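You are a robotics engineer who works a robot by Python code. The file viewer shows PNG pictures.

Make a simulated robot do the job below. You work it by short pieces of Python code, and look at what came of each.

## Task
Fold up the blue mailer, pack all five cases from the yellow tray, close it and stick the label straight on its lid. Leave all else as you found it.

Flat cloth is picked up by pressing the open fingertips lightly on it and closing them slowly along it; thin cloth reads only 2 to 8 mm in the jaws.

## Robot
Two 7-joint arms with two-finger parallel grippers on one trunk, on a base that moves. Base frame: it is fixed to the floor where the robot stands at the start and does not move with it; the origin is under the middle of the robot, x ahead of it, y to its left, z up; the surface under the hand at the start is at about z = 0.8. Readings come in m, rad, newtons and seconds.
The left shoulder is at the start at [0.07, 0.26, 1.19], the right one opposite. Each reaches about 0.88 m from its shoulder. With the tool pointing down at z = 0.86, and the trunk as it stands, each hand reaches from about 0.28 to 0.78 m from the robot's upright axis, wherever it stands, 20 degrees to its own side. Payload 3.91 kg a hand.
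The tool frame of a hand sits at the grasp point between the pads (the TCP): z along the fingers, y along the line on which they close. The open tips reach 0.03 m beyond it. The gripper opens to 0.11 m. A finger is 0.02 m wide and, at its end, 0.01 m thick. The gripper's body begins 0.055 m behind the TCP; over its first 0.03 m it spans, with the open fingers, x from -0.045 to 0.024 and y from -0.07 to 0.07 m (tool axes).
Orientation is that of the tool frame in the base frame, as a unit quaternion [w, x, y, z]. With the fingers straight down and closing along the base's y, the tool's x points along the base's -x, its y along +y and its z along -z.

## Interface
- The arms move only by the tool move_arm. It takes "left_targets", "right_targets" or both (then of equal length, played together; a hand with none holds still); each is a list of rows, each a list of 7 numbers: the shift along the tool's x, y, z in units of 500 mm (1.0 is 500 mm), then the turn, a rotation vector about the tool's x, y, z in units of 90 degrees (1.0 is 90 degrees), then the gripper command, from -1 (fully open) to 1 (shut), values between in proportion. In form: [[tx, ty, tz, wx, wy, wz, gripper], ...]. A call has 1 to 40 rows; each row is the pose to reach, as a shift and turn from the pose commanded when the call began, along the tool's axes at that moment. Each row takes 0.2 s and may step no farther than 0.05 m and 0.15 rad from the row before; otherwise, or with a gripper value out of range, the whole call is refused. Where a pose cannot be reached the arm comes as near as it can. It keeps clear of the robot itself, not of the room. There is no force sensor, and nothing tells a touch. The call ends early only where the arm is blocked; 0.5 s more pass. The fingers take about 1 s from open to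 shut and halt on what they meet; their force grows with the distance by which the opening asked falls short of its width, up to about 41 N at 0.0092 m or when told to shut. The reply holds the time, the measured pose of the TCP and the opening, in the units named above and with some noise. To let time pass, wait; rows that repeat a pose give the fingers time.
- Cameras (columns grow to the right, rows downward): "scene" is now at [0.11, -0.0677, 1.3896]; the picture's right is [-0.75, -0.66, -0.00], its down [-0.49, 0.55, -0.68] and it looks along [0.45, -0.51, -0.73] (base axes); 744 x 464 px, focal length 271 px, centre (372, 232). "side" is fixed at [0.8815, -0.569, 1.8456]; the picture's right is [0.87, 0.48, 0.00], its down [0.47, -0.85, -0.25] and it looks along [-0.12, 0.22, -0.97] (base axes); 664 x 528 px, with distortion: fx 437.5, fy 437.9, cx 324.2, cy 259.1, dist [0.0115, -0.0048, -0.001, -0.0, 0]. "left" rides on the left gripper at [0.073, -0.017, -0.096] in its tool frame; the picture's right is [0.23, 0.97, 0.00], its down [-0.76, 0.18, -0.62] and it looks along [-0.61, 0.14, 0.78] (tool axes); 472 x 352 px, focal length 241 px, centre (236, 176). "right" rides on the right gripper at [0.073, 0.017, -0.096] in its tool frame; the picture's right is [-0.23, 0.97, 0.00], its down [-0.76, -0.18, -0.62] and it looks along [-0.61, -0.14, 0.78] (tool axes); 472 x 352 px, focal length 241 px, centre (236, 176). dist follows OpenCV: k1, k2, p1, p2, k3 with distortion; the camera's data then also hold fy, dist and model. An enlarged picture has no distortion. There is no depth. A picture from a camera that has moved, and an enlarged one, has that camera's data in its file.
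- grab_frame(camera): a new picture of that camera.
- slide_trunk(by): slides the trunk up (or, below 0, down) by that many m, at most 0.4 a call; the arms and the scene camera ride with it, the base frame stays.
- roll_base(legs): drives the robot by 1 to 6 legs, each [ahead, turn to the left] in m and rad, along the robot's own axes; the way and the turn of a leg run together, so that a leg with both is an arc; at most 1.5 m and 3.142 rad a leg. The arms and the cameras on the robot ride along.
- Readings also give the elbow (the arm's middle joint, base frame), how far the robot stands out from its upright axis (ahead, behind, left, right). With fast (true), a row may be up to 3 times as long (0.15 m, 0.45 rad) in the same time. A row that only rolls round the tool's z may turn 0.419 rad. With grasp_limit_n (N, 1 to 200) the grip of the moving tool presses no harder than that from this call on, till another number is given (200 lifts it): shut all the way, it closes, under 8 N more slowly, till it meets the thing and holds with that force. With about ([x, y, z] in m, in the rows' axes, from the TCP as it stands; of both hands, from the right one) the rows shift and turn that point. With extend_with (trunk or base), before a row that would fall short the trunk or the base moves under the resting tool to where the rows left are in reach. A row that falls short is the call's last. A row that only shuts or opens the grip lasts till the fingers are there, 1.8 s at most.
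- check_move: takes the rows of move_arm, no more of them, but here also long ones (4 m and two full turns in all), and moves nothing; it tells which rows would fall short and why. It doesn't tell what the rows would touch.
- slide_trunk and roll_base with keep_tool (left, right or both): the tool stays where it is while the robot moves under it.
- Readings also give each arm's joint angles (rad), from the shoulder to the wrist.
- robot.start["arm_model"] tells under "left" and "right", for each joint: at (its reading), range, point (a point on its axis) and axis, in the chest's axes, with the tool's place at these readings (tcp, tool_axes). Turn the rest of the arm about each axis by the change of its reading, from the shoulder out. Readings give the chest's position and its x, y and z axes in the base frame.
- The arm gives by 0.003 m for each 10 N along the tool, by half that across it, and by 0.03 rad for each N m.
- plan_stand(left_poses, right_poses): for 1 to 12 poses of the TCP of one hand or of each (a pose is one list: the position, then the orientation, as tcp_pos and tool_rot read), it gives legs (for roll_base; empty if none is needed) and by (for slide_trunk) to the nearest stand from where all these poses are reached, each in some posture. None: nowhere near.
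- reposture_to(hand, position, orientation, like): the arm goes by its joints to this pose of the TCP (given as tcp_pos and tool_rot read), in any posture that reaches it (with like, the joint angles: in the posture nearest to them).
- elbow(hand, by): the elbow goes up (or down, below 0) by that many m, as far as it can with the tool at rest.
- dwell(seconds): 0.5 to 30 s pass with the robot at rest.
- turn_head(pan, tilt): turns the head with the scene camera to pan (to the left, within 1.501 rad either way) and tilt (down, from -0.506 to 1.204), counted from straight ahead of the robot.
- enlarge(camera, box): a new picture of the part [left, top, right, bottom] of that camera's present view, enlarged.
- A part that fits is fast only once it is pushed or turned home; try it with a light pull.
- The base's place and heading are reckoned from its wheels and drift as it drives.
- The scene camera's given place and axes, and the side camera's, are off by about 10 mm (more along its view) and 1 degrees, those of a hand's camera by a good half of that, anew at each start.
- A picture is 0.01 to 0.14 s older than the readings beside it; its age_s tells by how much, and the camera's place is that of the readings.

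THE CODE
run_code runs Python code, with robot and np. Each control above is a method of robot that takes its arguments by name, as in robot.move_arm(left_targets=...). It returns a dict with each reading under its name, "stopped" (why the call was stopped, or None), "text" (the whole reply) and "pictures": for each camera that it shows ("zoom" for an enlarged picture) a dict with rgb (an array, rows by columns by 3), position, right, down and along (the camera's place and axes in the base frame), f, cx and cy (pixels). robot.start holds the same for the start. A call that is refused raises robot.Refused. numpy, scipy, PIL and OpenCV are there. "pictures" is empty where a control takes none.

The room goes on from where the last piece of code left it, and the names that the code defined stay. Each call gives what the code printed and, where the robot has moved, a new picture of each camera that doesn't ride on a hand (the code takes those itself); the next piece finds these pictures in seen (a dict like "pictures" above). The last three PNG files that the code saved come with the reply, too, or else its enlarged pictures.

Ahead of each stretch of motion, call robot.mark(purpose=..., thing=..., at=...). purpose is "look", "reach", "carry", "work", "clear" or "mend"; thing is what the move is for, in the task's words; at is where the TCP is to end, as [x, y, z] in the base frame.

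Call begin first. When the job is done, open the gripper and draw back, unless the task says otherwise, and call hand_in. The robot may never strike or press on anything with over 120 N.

Request:
begin()

```text
The code runs in /workdir/runs/start0.
t: 0.0
left_tcp_pos: [0.4561, -0.025, 1.0414]
left_tool_rot: [0.0, -0.001, 1.0, -0.001]
left_gripper_width: 0.1102
left_joint angles: [2.321, -0.166, -2.213, 1.761, -0.677, 0.597, -2.758]
left_elbow: [0.351, 0.1733, 1.4278]
right_tcp_pos: [0.3552, -0.5246, 0.9321]
right_tool_rot: [0.0, 0.0, 1.0, 0.0]
right_gripper_width: 0.1102
right_joint angles: [-0.475, 1.92, 0.161, 2.096, -1.127, 0.105, 2.231]
right_elbow: [0.1575, -0.614, 1.2947]
trunk travel left (down, up): [-0.7, 0.24]
robot x, y, heading: [0.0009, 0.0021, -0.001]
stands out: [0.508, 0.284, 0.325, 0.695]
chest position: [-0.0004, 0.0008, 1.1905]
chest axes: [[1.0, 0.0, -0.0001], [0.0, 1.0, 0.0003], [0.0001, -0.0003, 1.0]]
head pan, tilt: [-0.845, 0.82]
at 0 s; pictures: scene, side
```

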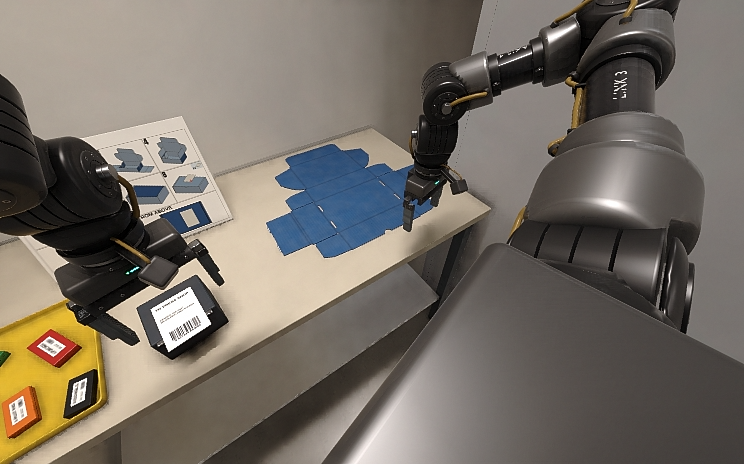

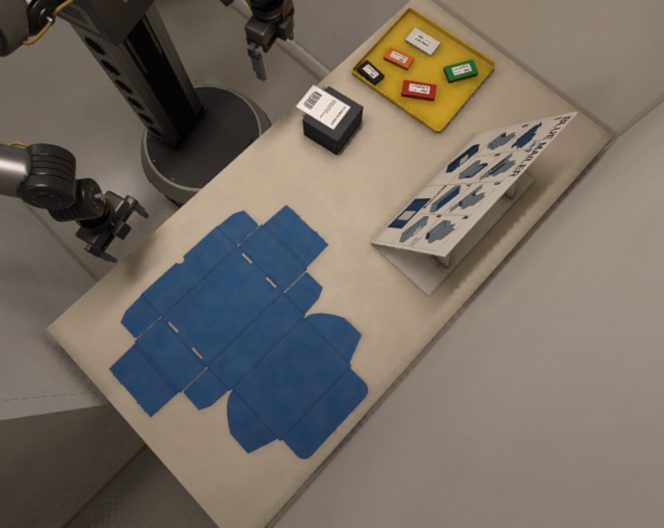

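```python
import numpy as np, cv2, json
from PIL import Image
print({k:(v if k not in('pictures','text') else None) for k,v in robot.start.items()})
def save(p,name): Image.fromarray(p['rgb']).save(name)
r=robot.enlarge(camera='side',box=[360,100,590,300]); save(r['pictures']['zoom'],'a.png'); print(r['text'])
r=robot.enlarge(camera='scene',box=[60,100,250,270]); save(r['pictures']['zoom'],'b.png')
r=robot.enlarge(camera='side',box=[90,190,390,470]); save(r['pictures']['zoom'],'c.png')
print({k:v for k,v in r['pictures']['zoom'].items() if k!='rgb'})
```

```text
{'stopped': None, 'text': None, 't': 0.0, 'left_tcp_pos': [0.4561, -0.025, 1.0414], 'left_tool_rot': [0.0, -0.001, 1.0, -0.001], 'left_gripper_width': 0.1102, 'left_joint angles': [2.321, -0.166, -2.213, 1.761, -0.677, 0.597, -2.758], 'left_elbow': [0.351, 0.1733, 1.4278], 'right_tcp_pos': [0.3552, -0.5246, 0.9321], 'right_tool_rot': [0.0, 0.0, 1.0, 0.0], 'right_gripper_width': 0.1102, 'right_joint angles': [-0.475, 1.92, 0.161, 2.096, -1.127, 0.105, 2.231], 'right_elbow': [0.1575, -0.614, 1.2947], 'trunk travel left (down, up)': [-0.7, 0.24], 'robot x, y, heading': [0.0009, 0.0021, -0.001], 'stands out': [0.508, 0.284, 0.325, 0.695], 'chest position': [-0.0004, 0.0008, 1.1905], 'chest axes': [[1.0, 0.0, -0.0001], [0.0, 1.0, 0.0003], [0.0001, -0.0003, 1.0]], 'head pan, tilt': [-0.845, 0.82], 'pictures': None, 'arm_model': {'left': {'at': [2.32164, -0.16528, -2.2136, 1.76034, -0.67649, 0.59638, -2.75675], 'range': [[-1.15192, 2.96706], [-0.40143, 2.56563], [-2.56563, 2.56563], [0.03491, 2.51327], [-1.46608, 1.46608], [-2.00713, 2.00713], [-3.00197, 3.00197]], 'point': [[0.0698, 0.1881, 0.0], [0.0698, 0.2605, 0.0], [0.1517, 0.2418, 0.0764], [0.3524, 0.1738, 0.2384], [0.4159, -0.0086, 0.106], [0.4563, -0.0249, 0.0419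], [0.4563, -0.0249, -0.0131]], 'axis': [[0.0, -1.0, 0.0003], [-0.6824, 0.0002, 0.731], [-0.721, 0.1643, -0.6732], [0.6183, 0.5911, -0.518], [-0.7671, 0.3102, -0.5616], [0.3749, 0.9271, 0.0], [0.0, -0.0001, 1.0]], 'slides': [False, False, False, False, False, False, False], 'tcp': [0.4563, -0.0249, -0.1481], 'tool_axes': [[-1.0, -0.0005, 0.0], [-0.0005, 1.0, 0.0001], [0.0, 0.0001, -1.0]]}, 'right': {'at': [-0.47456, 1.91951, 0.16092, 2.09597, -1.12731, 0.1042, 2.23105], 'range': [[-1.15192, 2.96706], [-0.40143, 2.56563], [-2.56563, 2.56563], [0.03491, 2.51327], [-1.46608, 1.46608], [-2.00713, 2.00713], [-3.00197, 3.00197]], 'point': [[0.0698, -0.1875, 0.0001], [0.0698, -0.2598, 0.0002], [0.0875, -0.3665, 0.0347], [0.1582, -0.6137, 0.1054], [0.3491, -0.5178, 0.0096], [0.3541, -0.5242, -0.0675], [0.3541, -0.5242, -0.1225]], 'axis': [[0.0, -1.0, 0.0003], [-0.8896, 0.0001, 0.4568], [0.1561, -0.9398, 0.3042], [0.2813, 0.3375, 0.8983], [0.6097, -0.7857, 0.1043], [0.79, 0.613, -0.0001], [0.0001, -0.0002, -1.0]], 'slides': [False, False, False, False, False, False, False], 'tcp': [0.3541, -0.5242, -0.2575], 'tool_axes': [[-1.0, 0.0004, -0.0001], [0.0004, 1.0, -0.0002], [0.0001, -0.0002, -1.0]]}}}
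2.63 times; it has an f, cx and cy of its own
{'position': array([ 0.8815, -0.569 ,  1.8456]), 'right': array([0.8745, 0.485 , 0.    ]), 'down': array([ 0.4695, -0.8466, -0.2507]), 'along': array([-0.1216,  0.2193, -0.9681]), 'f': 819.8, 'cx': 489.1, 'cy': 129.1, 'age_s': 0.036}
at 0 s; pictures: a.png, b.png, c.png
```

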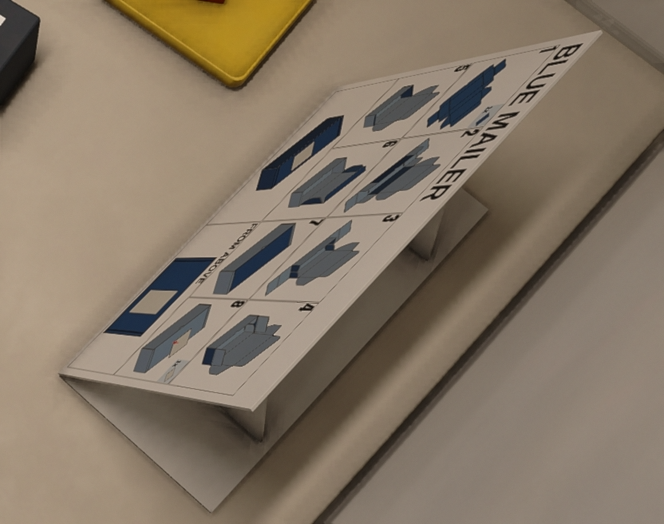

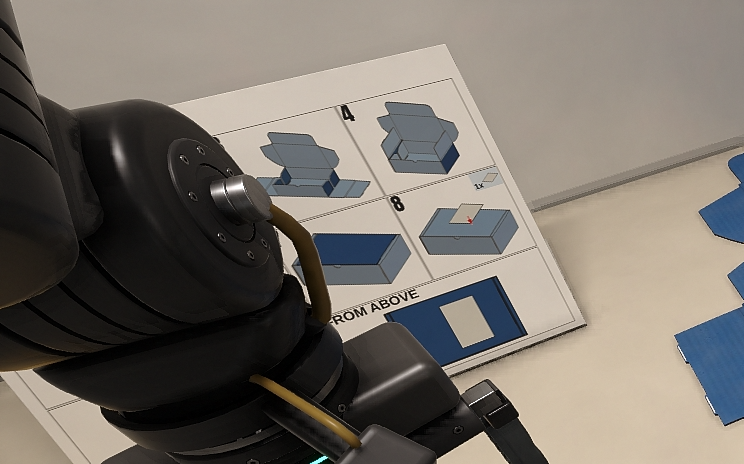

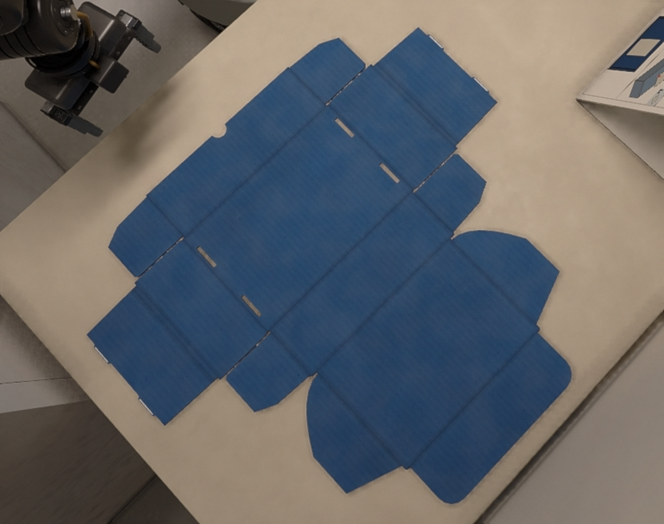

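```python
def zoom(cam,box):
    return robot.enlarge(camera=cam,box=[int(round(b)) for b in box])['pictures']['zoom']
def grab(cam):
    return robot.grab_frame(camera=cam)['pictures'][cam]
pl=grab('left'); pr=grab('right')
save(pl,'a.png'); save(pr,'b.png')
def ray(p,u,v):
    x=(u-p['cx'])/p['f']; y=(v-p['cy'])/p.get('fy',p['f'])
    if 'dist' in p and p['dist'] is not None:
        xy=cv2.undistortPoints(np.array([[[x,y]]],float),np.eye(3),np.array(p['dist'],float))[0,0]; x,y=xy
    d=np.array(p['along'])+x*np.array(p['right'])+y*np.array(p['down'])
    return np.array(p['position']),d/np.linalg.norm(d)
def onz(p,u,v,z):
    o,d=ray(p,u,v); return o+d*(z-o[2])/d[2]
def proj(p,P):
    P=np.atleast_2d(np.array(P,float))-np.array(p['position'])
    z=P@np.array(p['along']); x=P@np.array(p['right'])/z; y=P@np.array(p['down'])/z
    if 'dist' in p and p['dist'] is not None:
        k1,k2,p1,p2,k3=p['dist']; r2=x*x+y*y; s=1+k1*r2+k2*r2**2+k3*r2**3
        x,y=x*s+2*p1*x*y+p2*(r2+2*x*x), y*s+p1*(r2+2*y*y)+2*p2*x*y
    return np.stack([x*p['f']+p['cx'],y*p.get('fy',p['f'])+p['cy']],-1)
def tri(obs):
    A=np.zeros((3,3));b=np.zeros(3)
    for p,u,v in obs:
        o,d=ray(p,u,v); M=np.eye(3)-np.outer(d,d); A+=M; b+=M@o
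    X=np.linalg.solve(A,b)
    return X,[np.linalg.norm(np.cross(X-ray(*o)[0],ray(*o)[1])) for o in obs]
z0=zoom('side',[360,100,590,300])
# sheet corners in z0: TL(602,32), TR(252,410), BR(60,376), BL(345,88)
src=np.float32([[602,32],[252,410],[60,376],[338,90]])
W,H=1400,1100
Hm=cv2.getPerspectiveTransform(np.float32([[0,0],[W,0],[W,H],[0,H]]),src)
uu,vv=np.meshgrid(np.arange(W),np.arange(H))
q=cv2.perspectiveTransform(np.stack([uu,vv],-1).reshape(1,-1,2).astype(np.float32),Hm)[0]
D=np.array(z0['along'])[None]+((q[:,0]-z0['cx'])/z0['f'])[:,None]*np.array(z0['right'])+((q[:,1]-z0['cy'])/z0['f'])[:,None]*np.array(z0['down'])
P=D+np.array(z0['position'])
acc=np.zeros((H,W,3));wt=np.zeros((H,W,1))
for box in [[480,100,590,188],[440,130,550,218],[400,160,510,248],[365,185,475,273],[410,120,520,208]]:
    z=zoom('side',box); m=proj(z,P).reshape(H,W,2).astype(np.float32)
    im=cv2.remap(z['rgb'],m[...,0],m[...,1],cv2.INTER_CUBIC); ok=((m[...,0]>2)&(m[...,0]<z['rgb'].shape[1]-3)&(m[...,1]>2)&(m[...,1]<z['rgb'].shape[0]-3))[...,None]
    acc+=im*ok; wt+=ok
im=np.clip(acc/np.maximum(wt,1)*1.5,0,255).astype(np.uint8); Image.fromarray(im).save('c.png')
```

```text
at 0 s; pictures: a.png, b.png, c.png
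```

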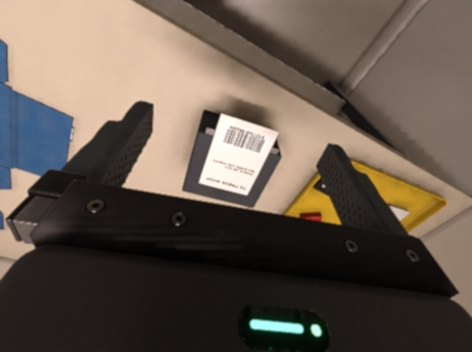

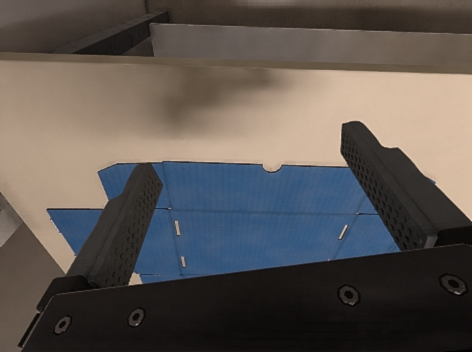

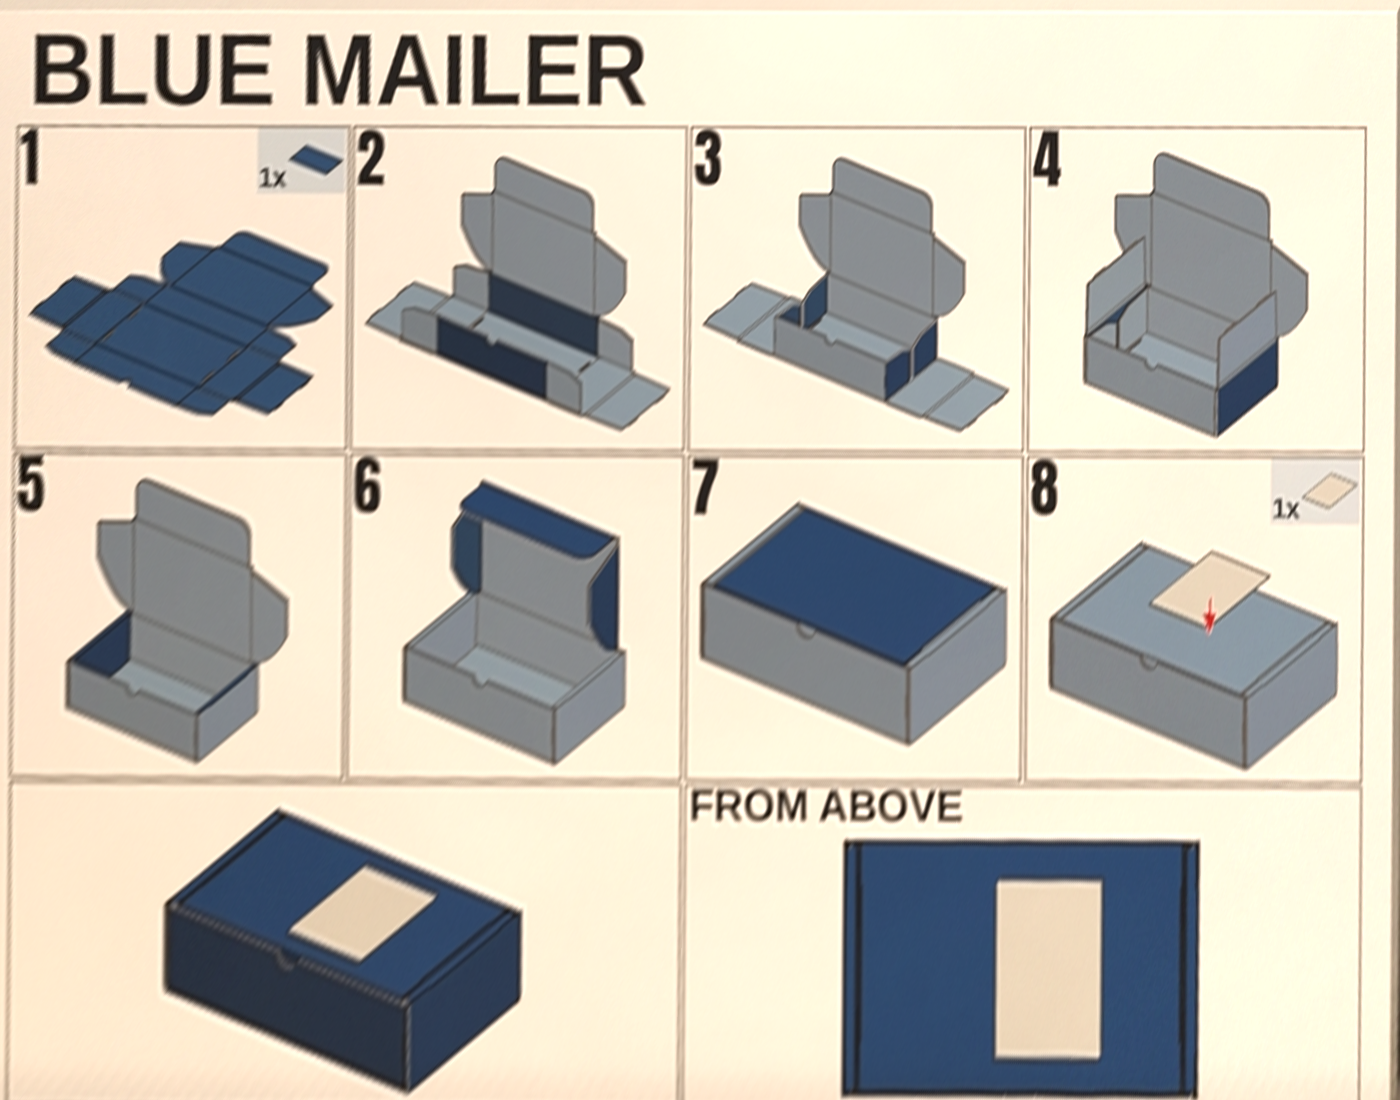

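```python
def ortho(ps,x0,x1,y0,y1,z,res=0.0005,gain=1.0,grid=0.05):
    # picture: up = +x, right = -y
    if isinstance(ps,dict): ps=[ps]
    xs=np.arange(x1,x0,-res); ys=np.arange(y1,y0,-res)
    Y,X=np.meshgrid(ys,xs); P=np.stack([X,Y,np.full_like(X,z)],-1).reshape(-1,3)
    acc=np.zeros(X.shape+(3,)); wt=np.zeros(X.shape+(1,))
    for p in ps:
        m=proj(p,P).reshape(X.shape+(2,)).astype(np.float32)
        im=cv2.remap(p['rgb'],m[...,0],m[...,1],cv2.INTER_CUBIC)
        fr=((P-np.array(p['position']))@np.array(p['along'])>0).reshape(X.shape)
        ok=((m[...,0]>1)&(m[...,0]<p['rgb'].shape[1]-2)&(m[...,1]>1)&(m[...,1]<p['rgb'].shape[0]-2)&fr)[...,None]
        acc+=im*ok; wt+=ok
    im=np.clip(acc/np.maximum(wt,1)*gain,0,255).astype(np.uint8).copy()
    if grid:
        for x in np.arange(np.ceil(x0/grid)*grid,x1,grid):
            r=int(round((x1-x)/res)); cv2.line(im,(0,r),(12,r),(255,255,0),1); cv2.putText(im,'%.2f'%x,(14,r+4),0,0.4,(255,255,0),1)
            for y in np.arange(np.ceil(y0/grid)*grid,y1,grid):
                c=int(round((y1-y)/res)); cv2.drawMarker(im,(c,r),(255,255,0),0,5,1)
        for y in np.arange(np.ceil(y0/grid)*grid,y1,grid):
            c=int(round((y1-y)/res)); cv2.putText(im,'%.2f'%y,(c-18,12),0,0.4,(255,255,0),1)
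    return im
side0=grab('side'); scene0=grab('scene')
print({k:v for k,v in side0.items() if k!='rgb'})
Image.fromarray(ortho(side0,0.25,1.05,-1.0,0.45,0.8,0.001,1.3,0.1)).save('a.png')
zs=[zoom('side',[x,y,x+166,y+132]) for x in (90,230) for y in (190,290,380)]
Image.fromarray(ortho(zs,0.35,0.97,-0.92,-0.2,0.8,0.0005,1.6)).save('b.png')
zc=[zoom('scene',[x,y,x+124,y+77]) for x in (250,350) for y in (130,190)]
Image.fromarray(ortho(zc,0.35,0.97,-0.92,-0.2,0.8,0.0005,1.2)).save('c.png')
```

```text
{'position': array([ 0.8815, -0.569 ,  1.8456]), 'right': array([0.8745, 0.485 , 0.    ]), 'down': array([ 0.4695, -0.8466, -0.2507]), 'along': array([-0.1216,  0.2193, -0.9681]), 'f': 437.5, 'cx': 324.2, 'cy': 259.1, 'fy': 437.9, 'dist': array([ 0.0115, -0.0048, -0.001 , -0.    ,  0.    ]), 'model': 'radial', 'age_s': 0.036}
at 0 s; pictures: a.png, b.png, c.png
```

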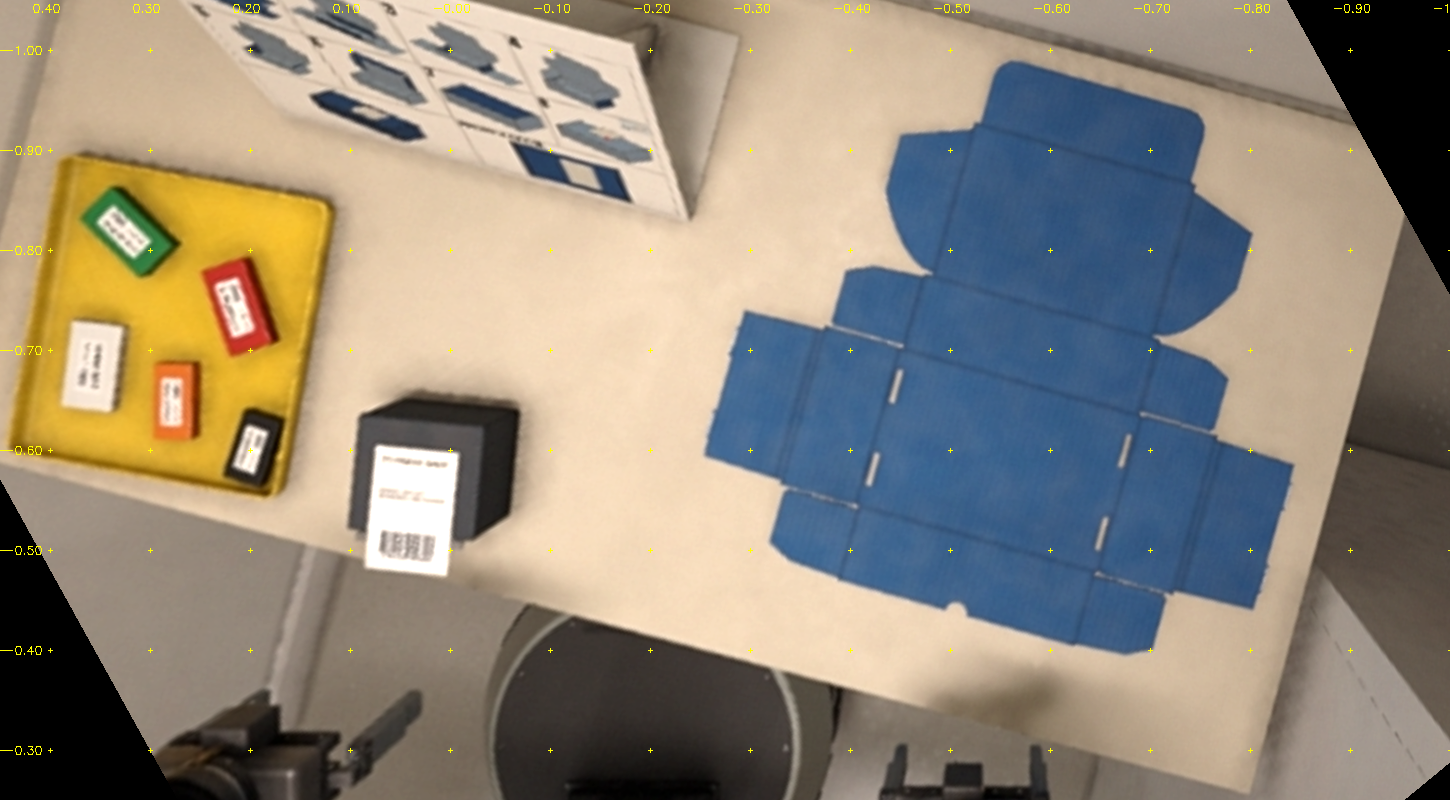

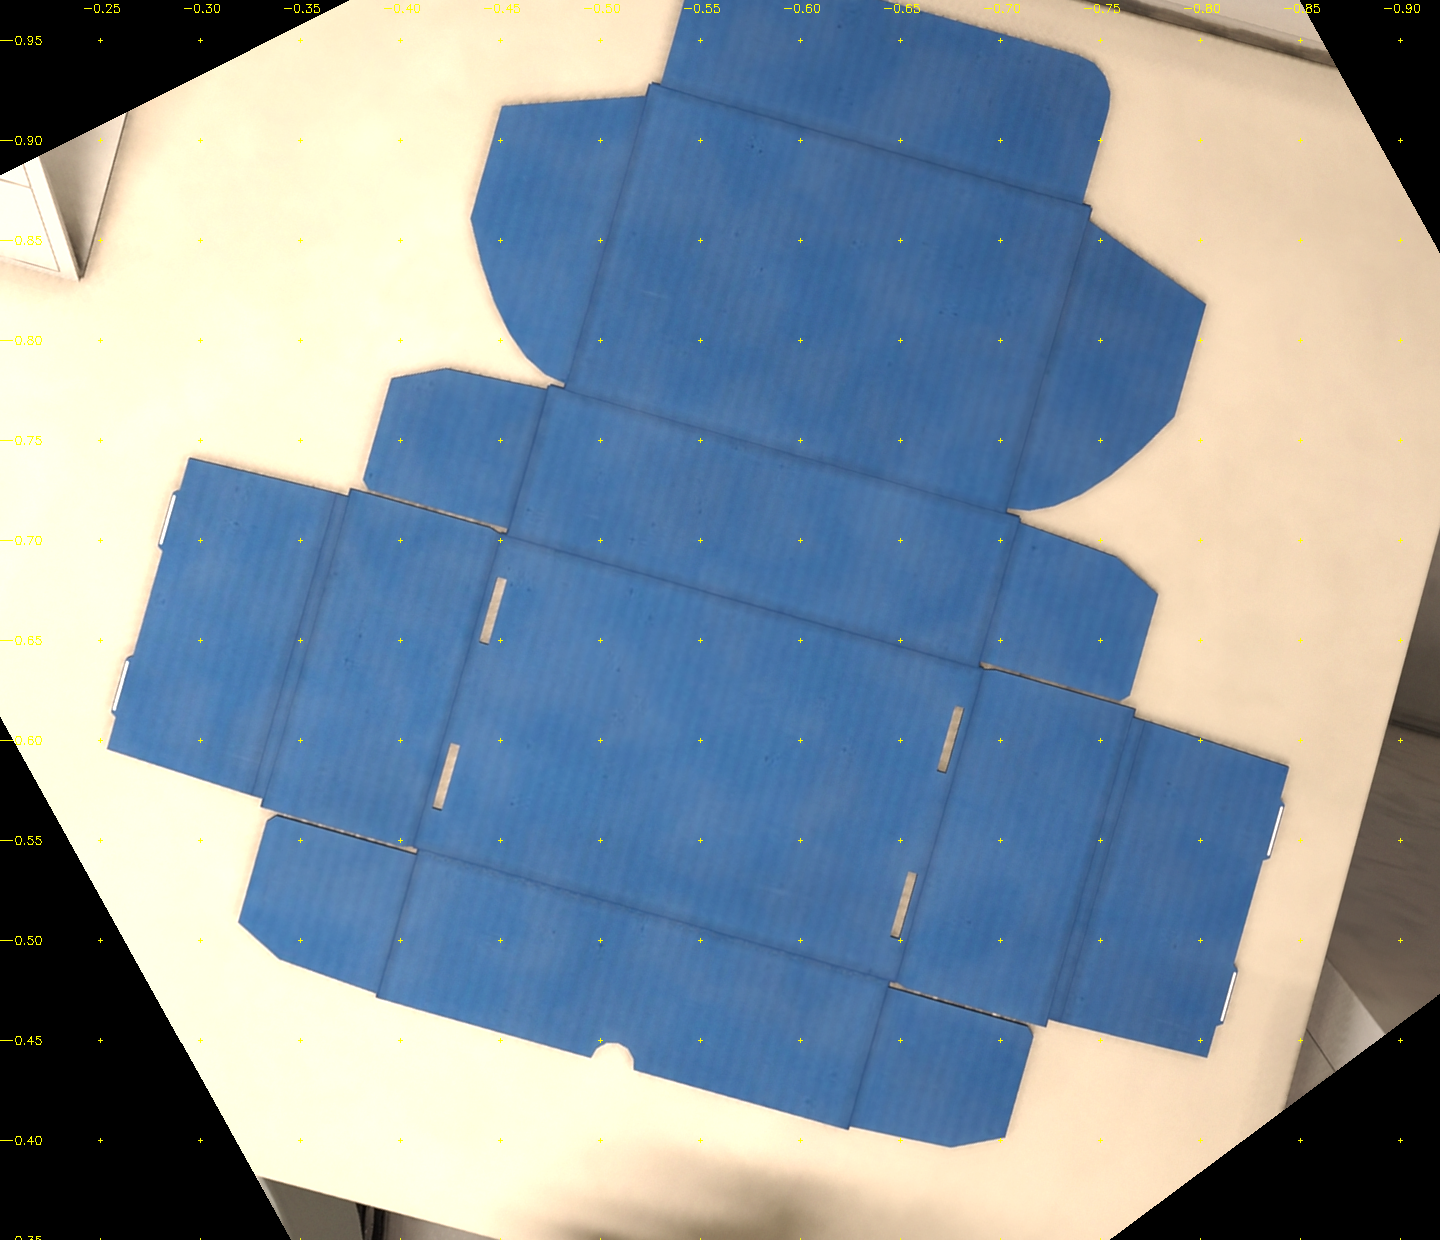

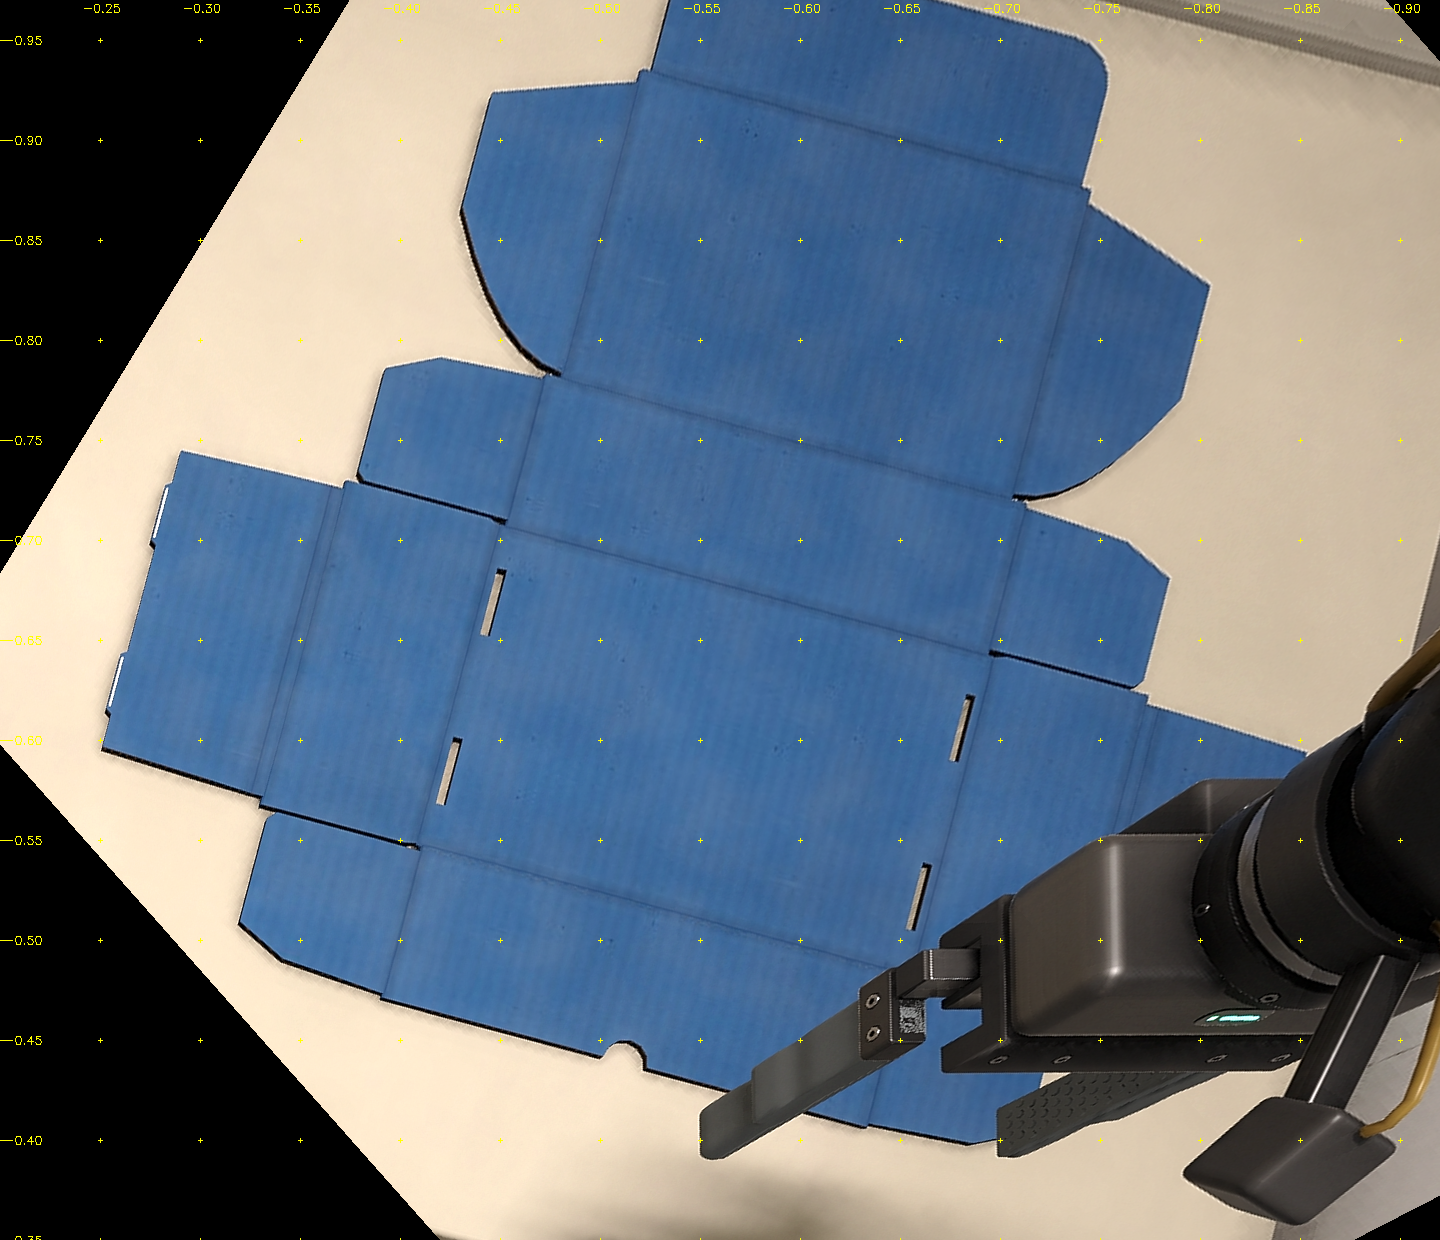

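```python
def big(p,name,s=2,gain=1.0):
    im=cv2.resize(p['rgb'],None,fx=s,fy=s,interpolation=cv2.INTER_CUBIC)
    Image.fromarray(np.clip(im*gain,0,255).astype(np.uint8)).save(name)
big(zoom('scene',[255,190,379,267]),'a.png')
big(zoom('scene',[265,130,389,207]),'b.png')
big(zoom('right',[30,140,200,267]),'c.png',3,1.3)
```

```text
at 0 s; pictures: a.png, b.png, c.png
```

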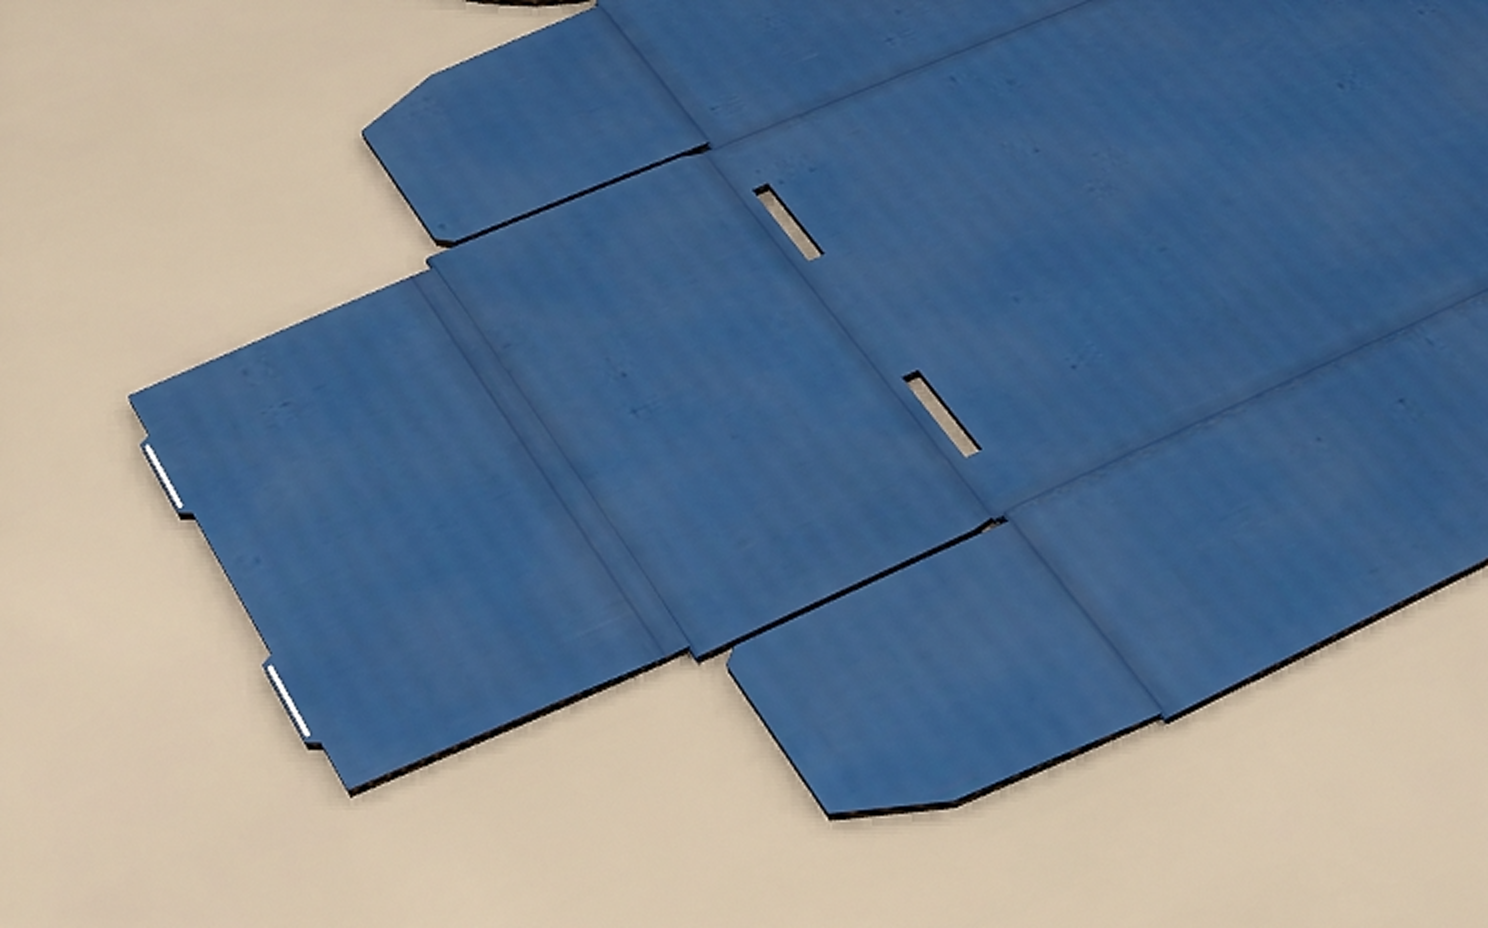

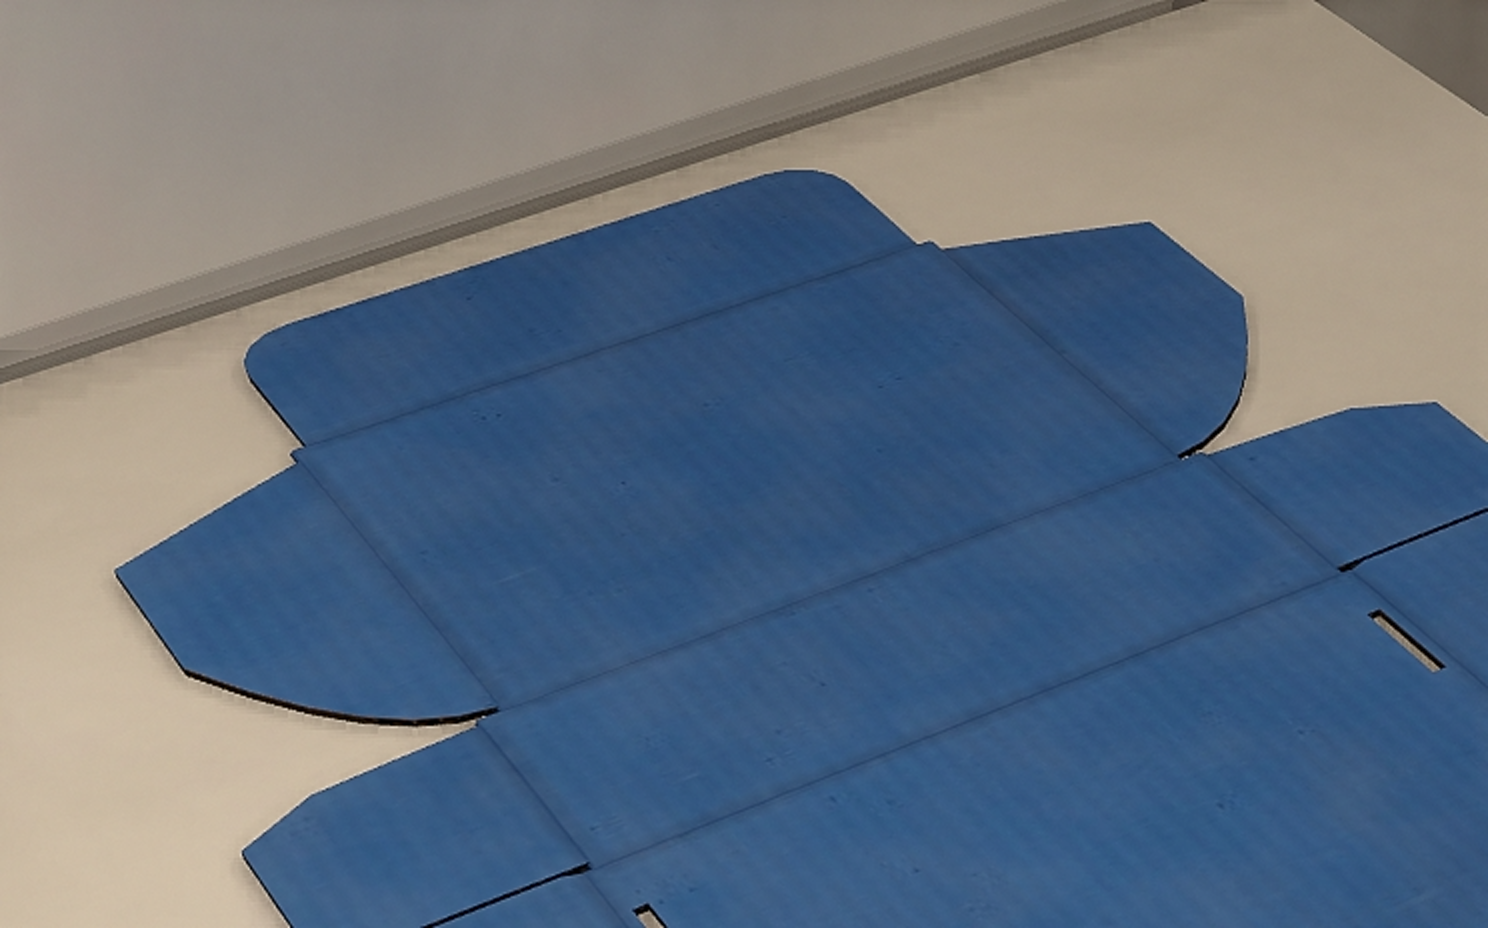

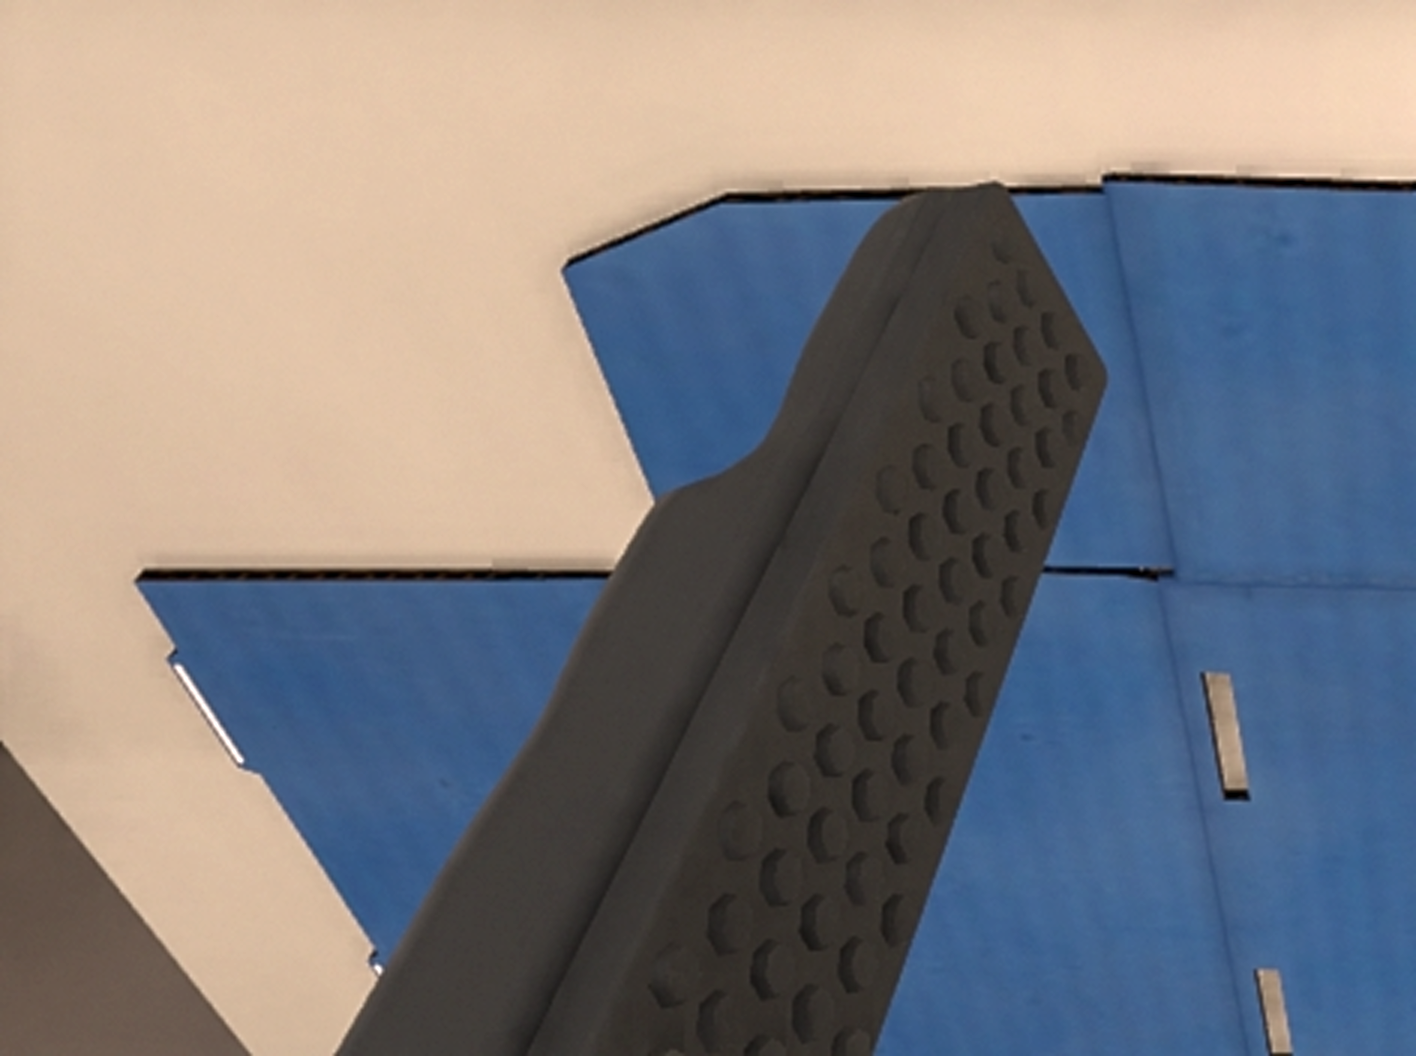

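```python
big(zoom('scene',[115,270,255,370]),'a.png')
big(zoom('side',[280,0,510,170]),'b.png',2,1.3)
big(zoom('left',[160,90,310,210]),'c.png',2.5,1.0)
```

```text
at 0 s; pictures: a.png, b.png, c.png
```

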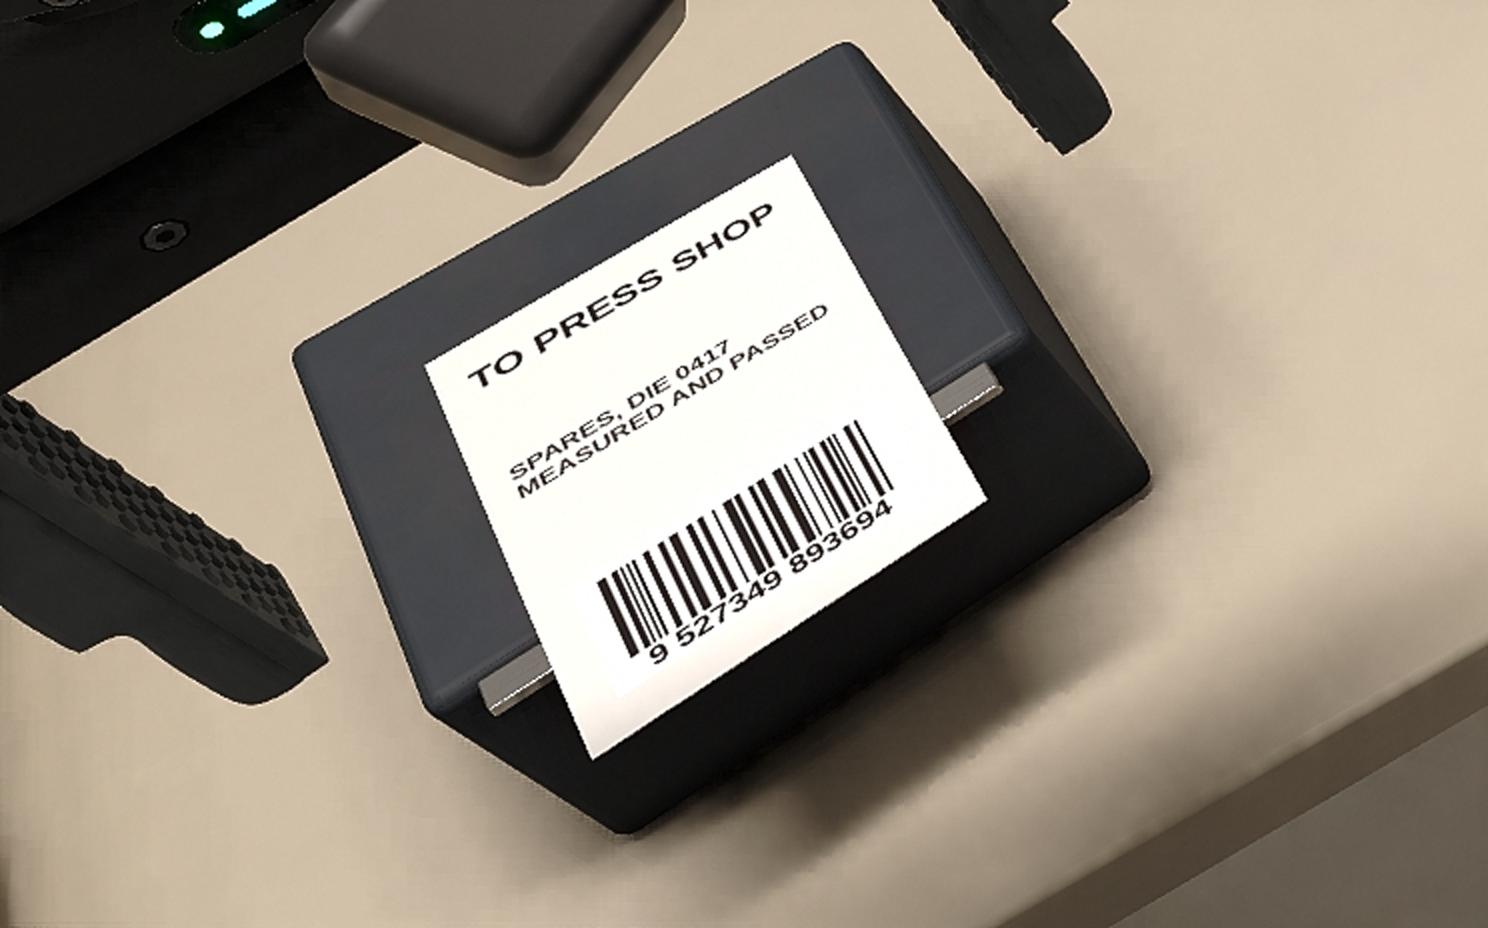

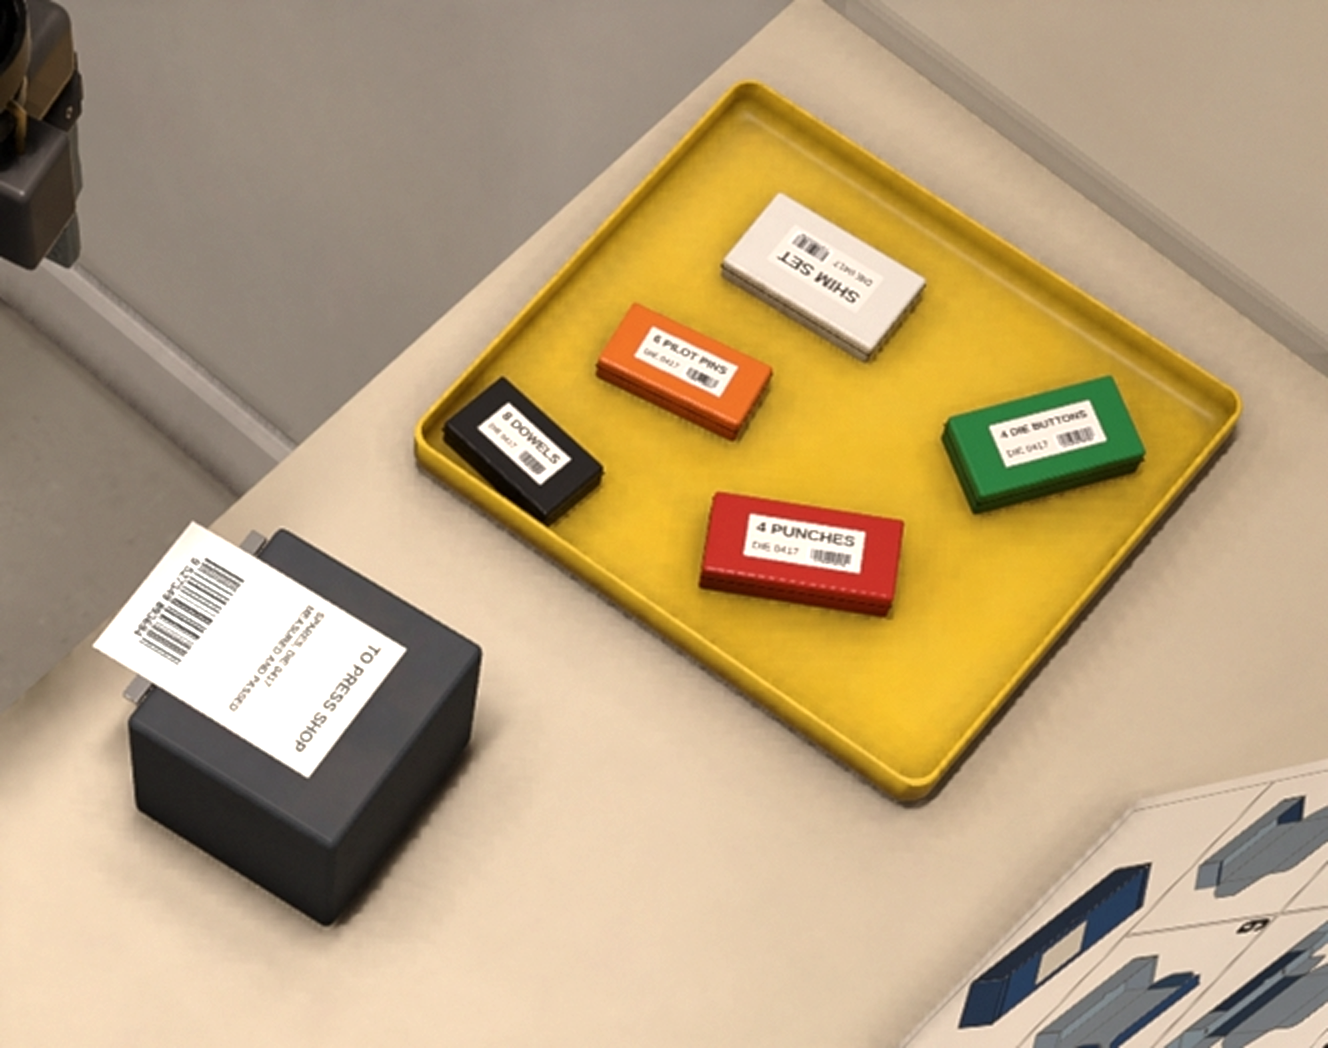

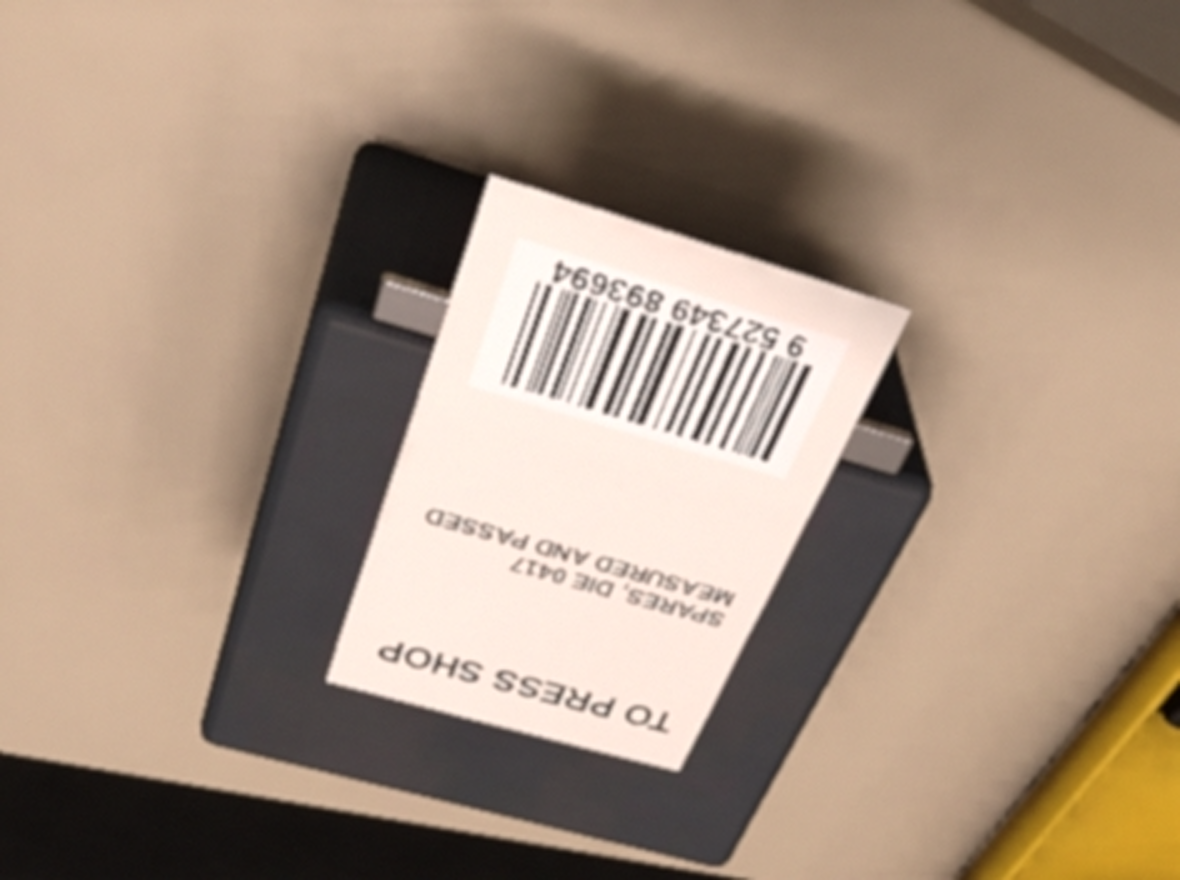

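```python
big(side0,'a.png',2,1.6)
big(zoom('scene',[180,130,560,464]),'b.png',2,1.6)
Image.fromarray(ortho(side0,-0.9,1.2,-2.0,1.0,0.0,0.0025,2.0,0.25)).save('c.png')
```

```text
at 0 s; pictures: a.png, b.png, c.png
```

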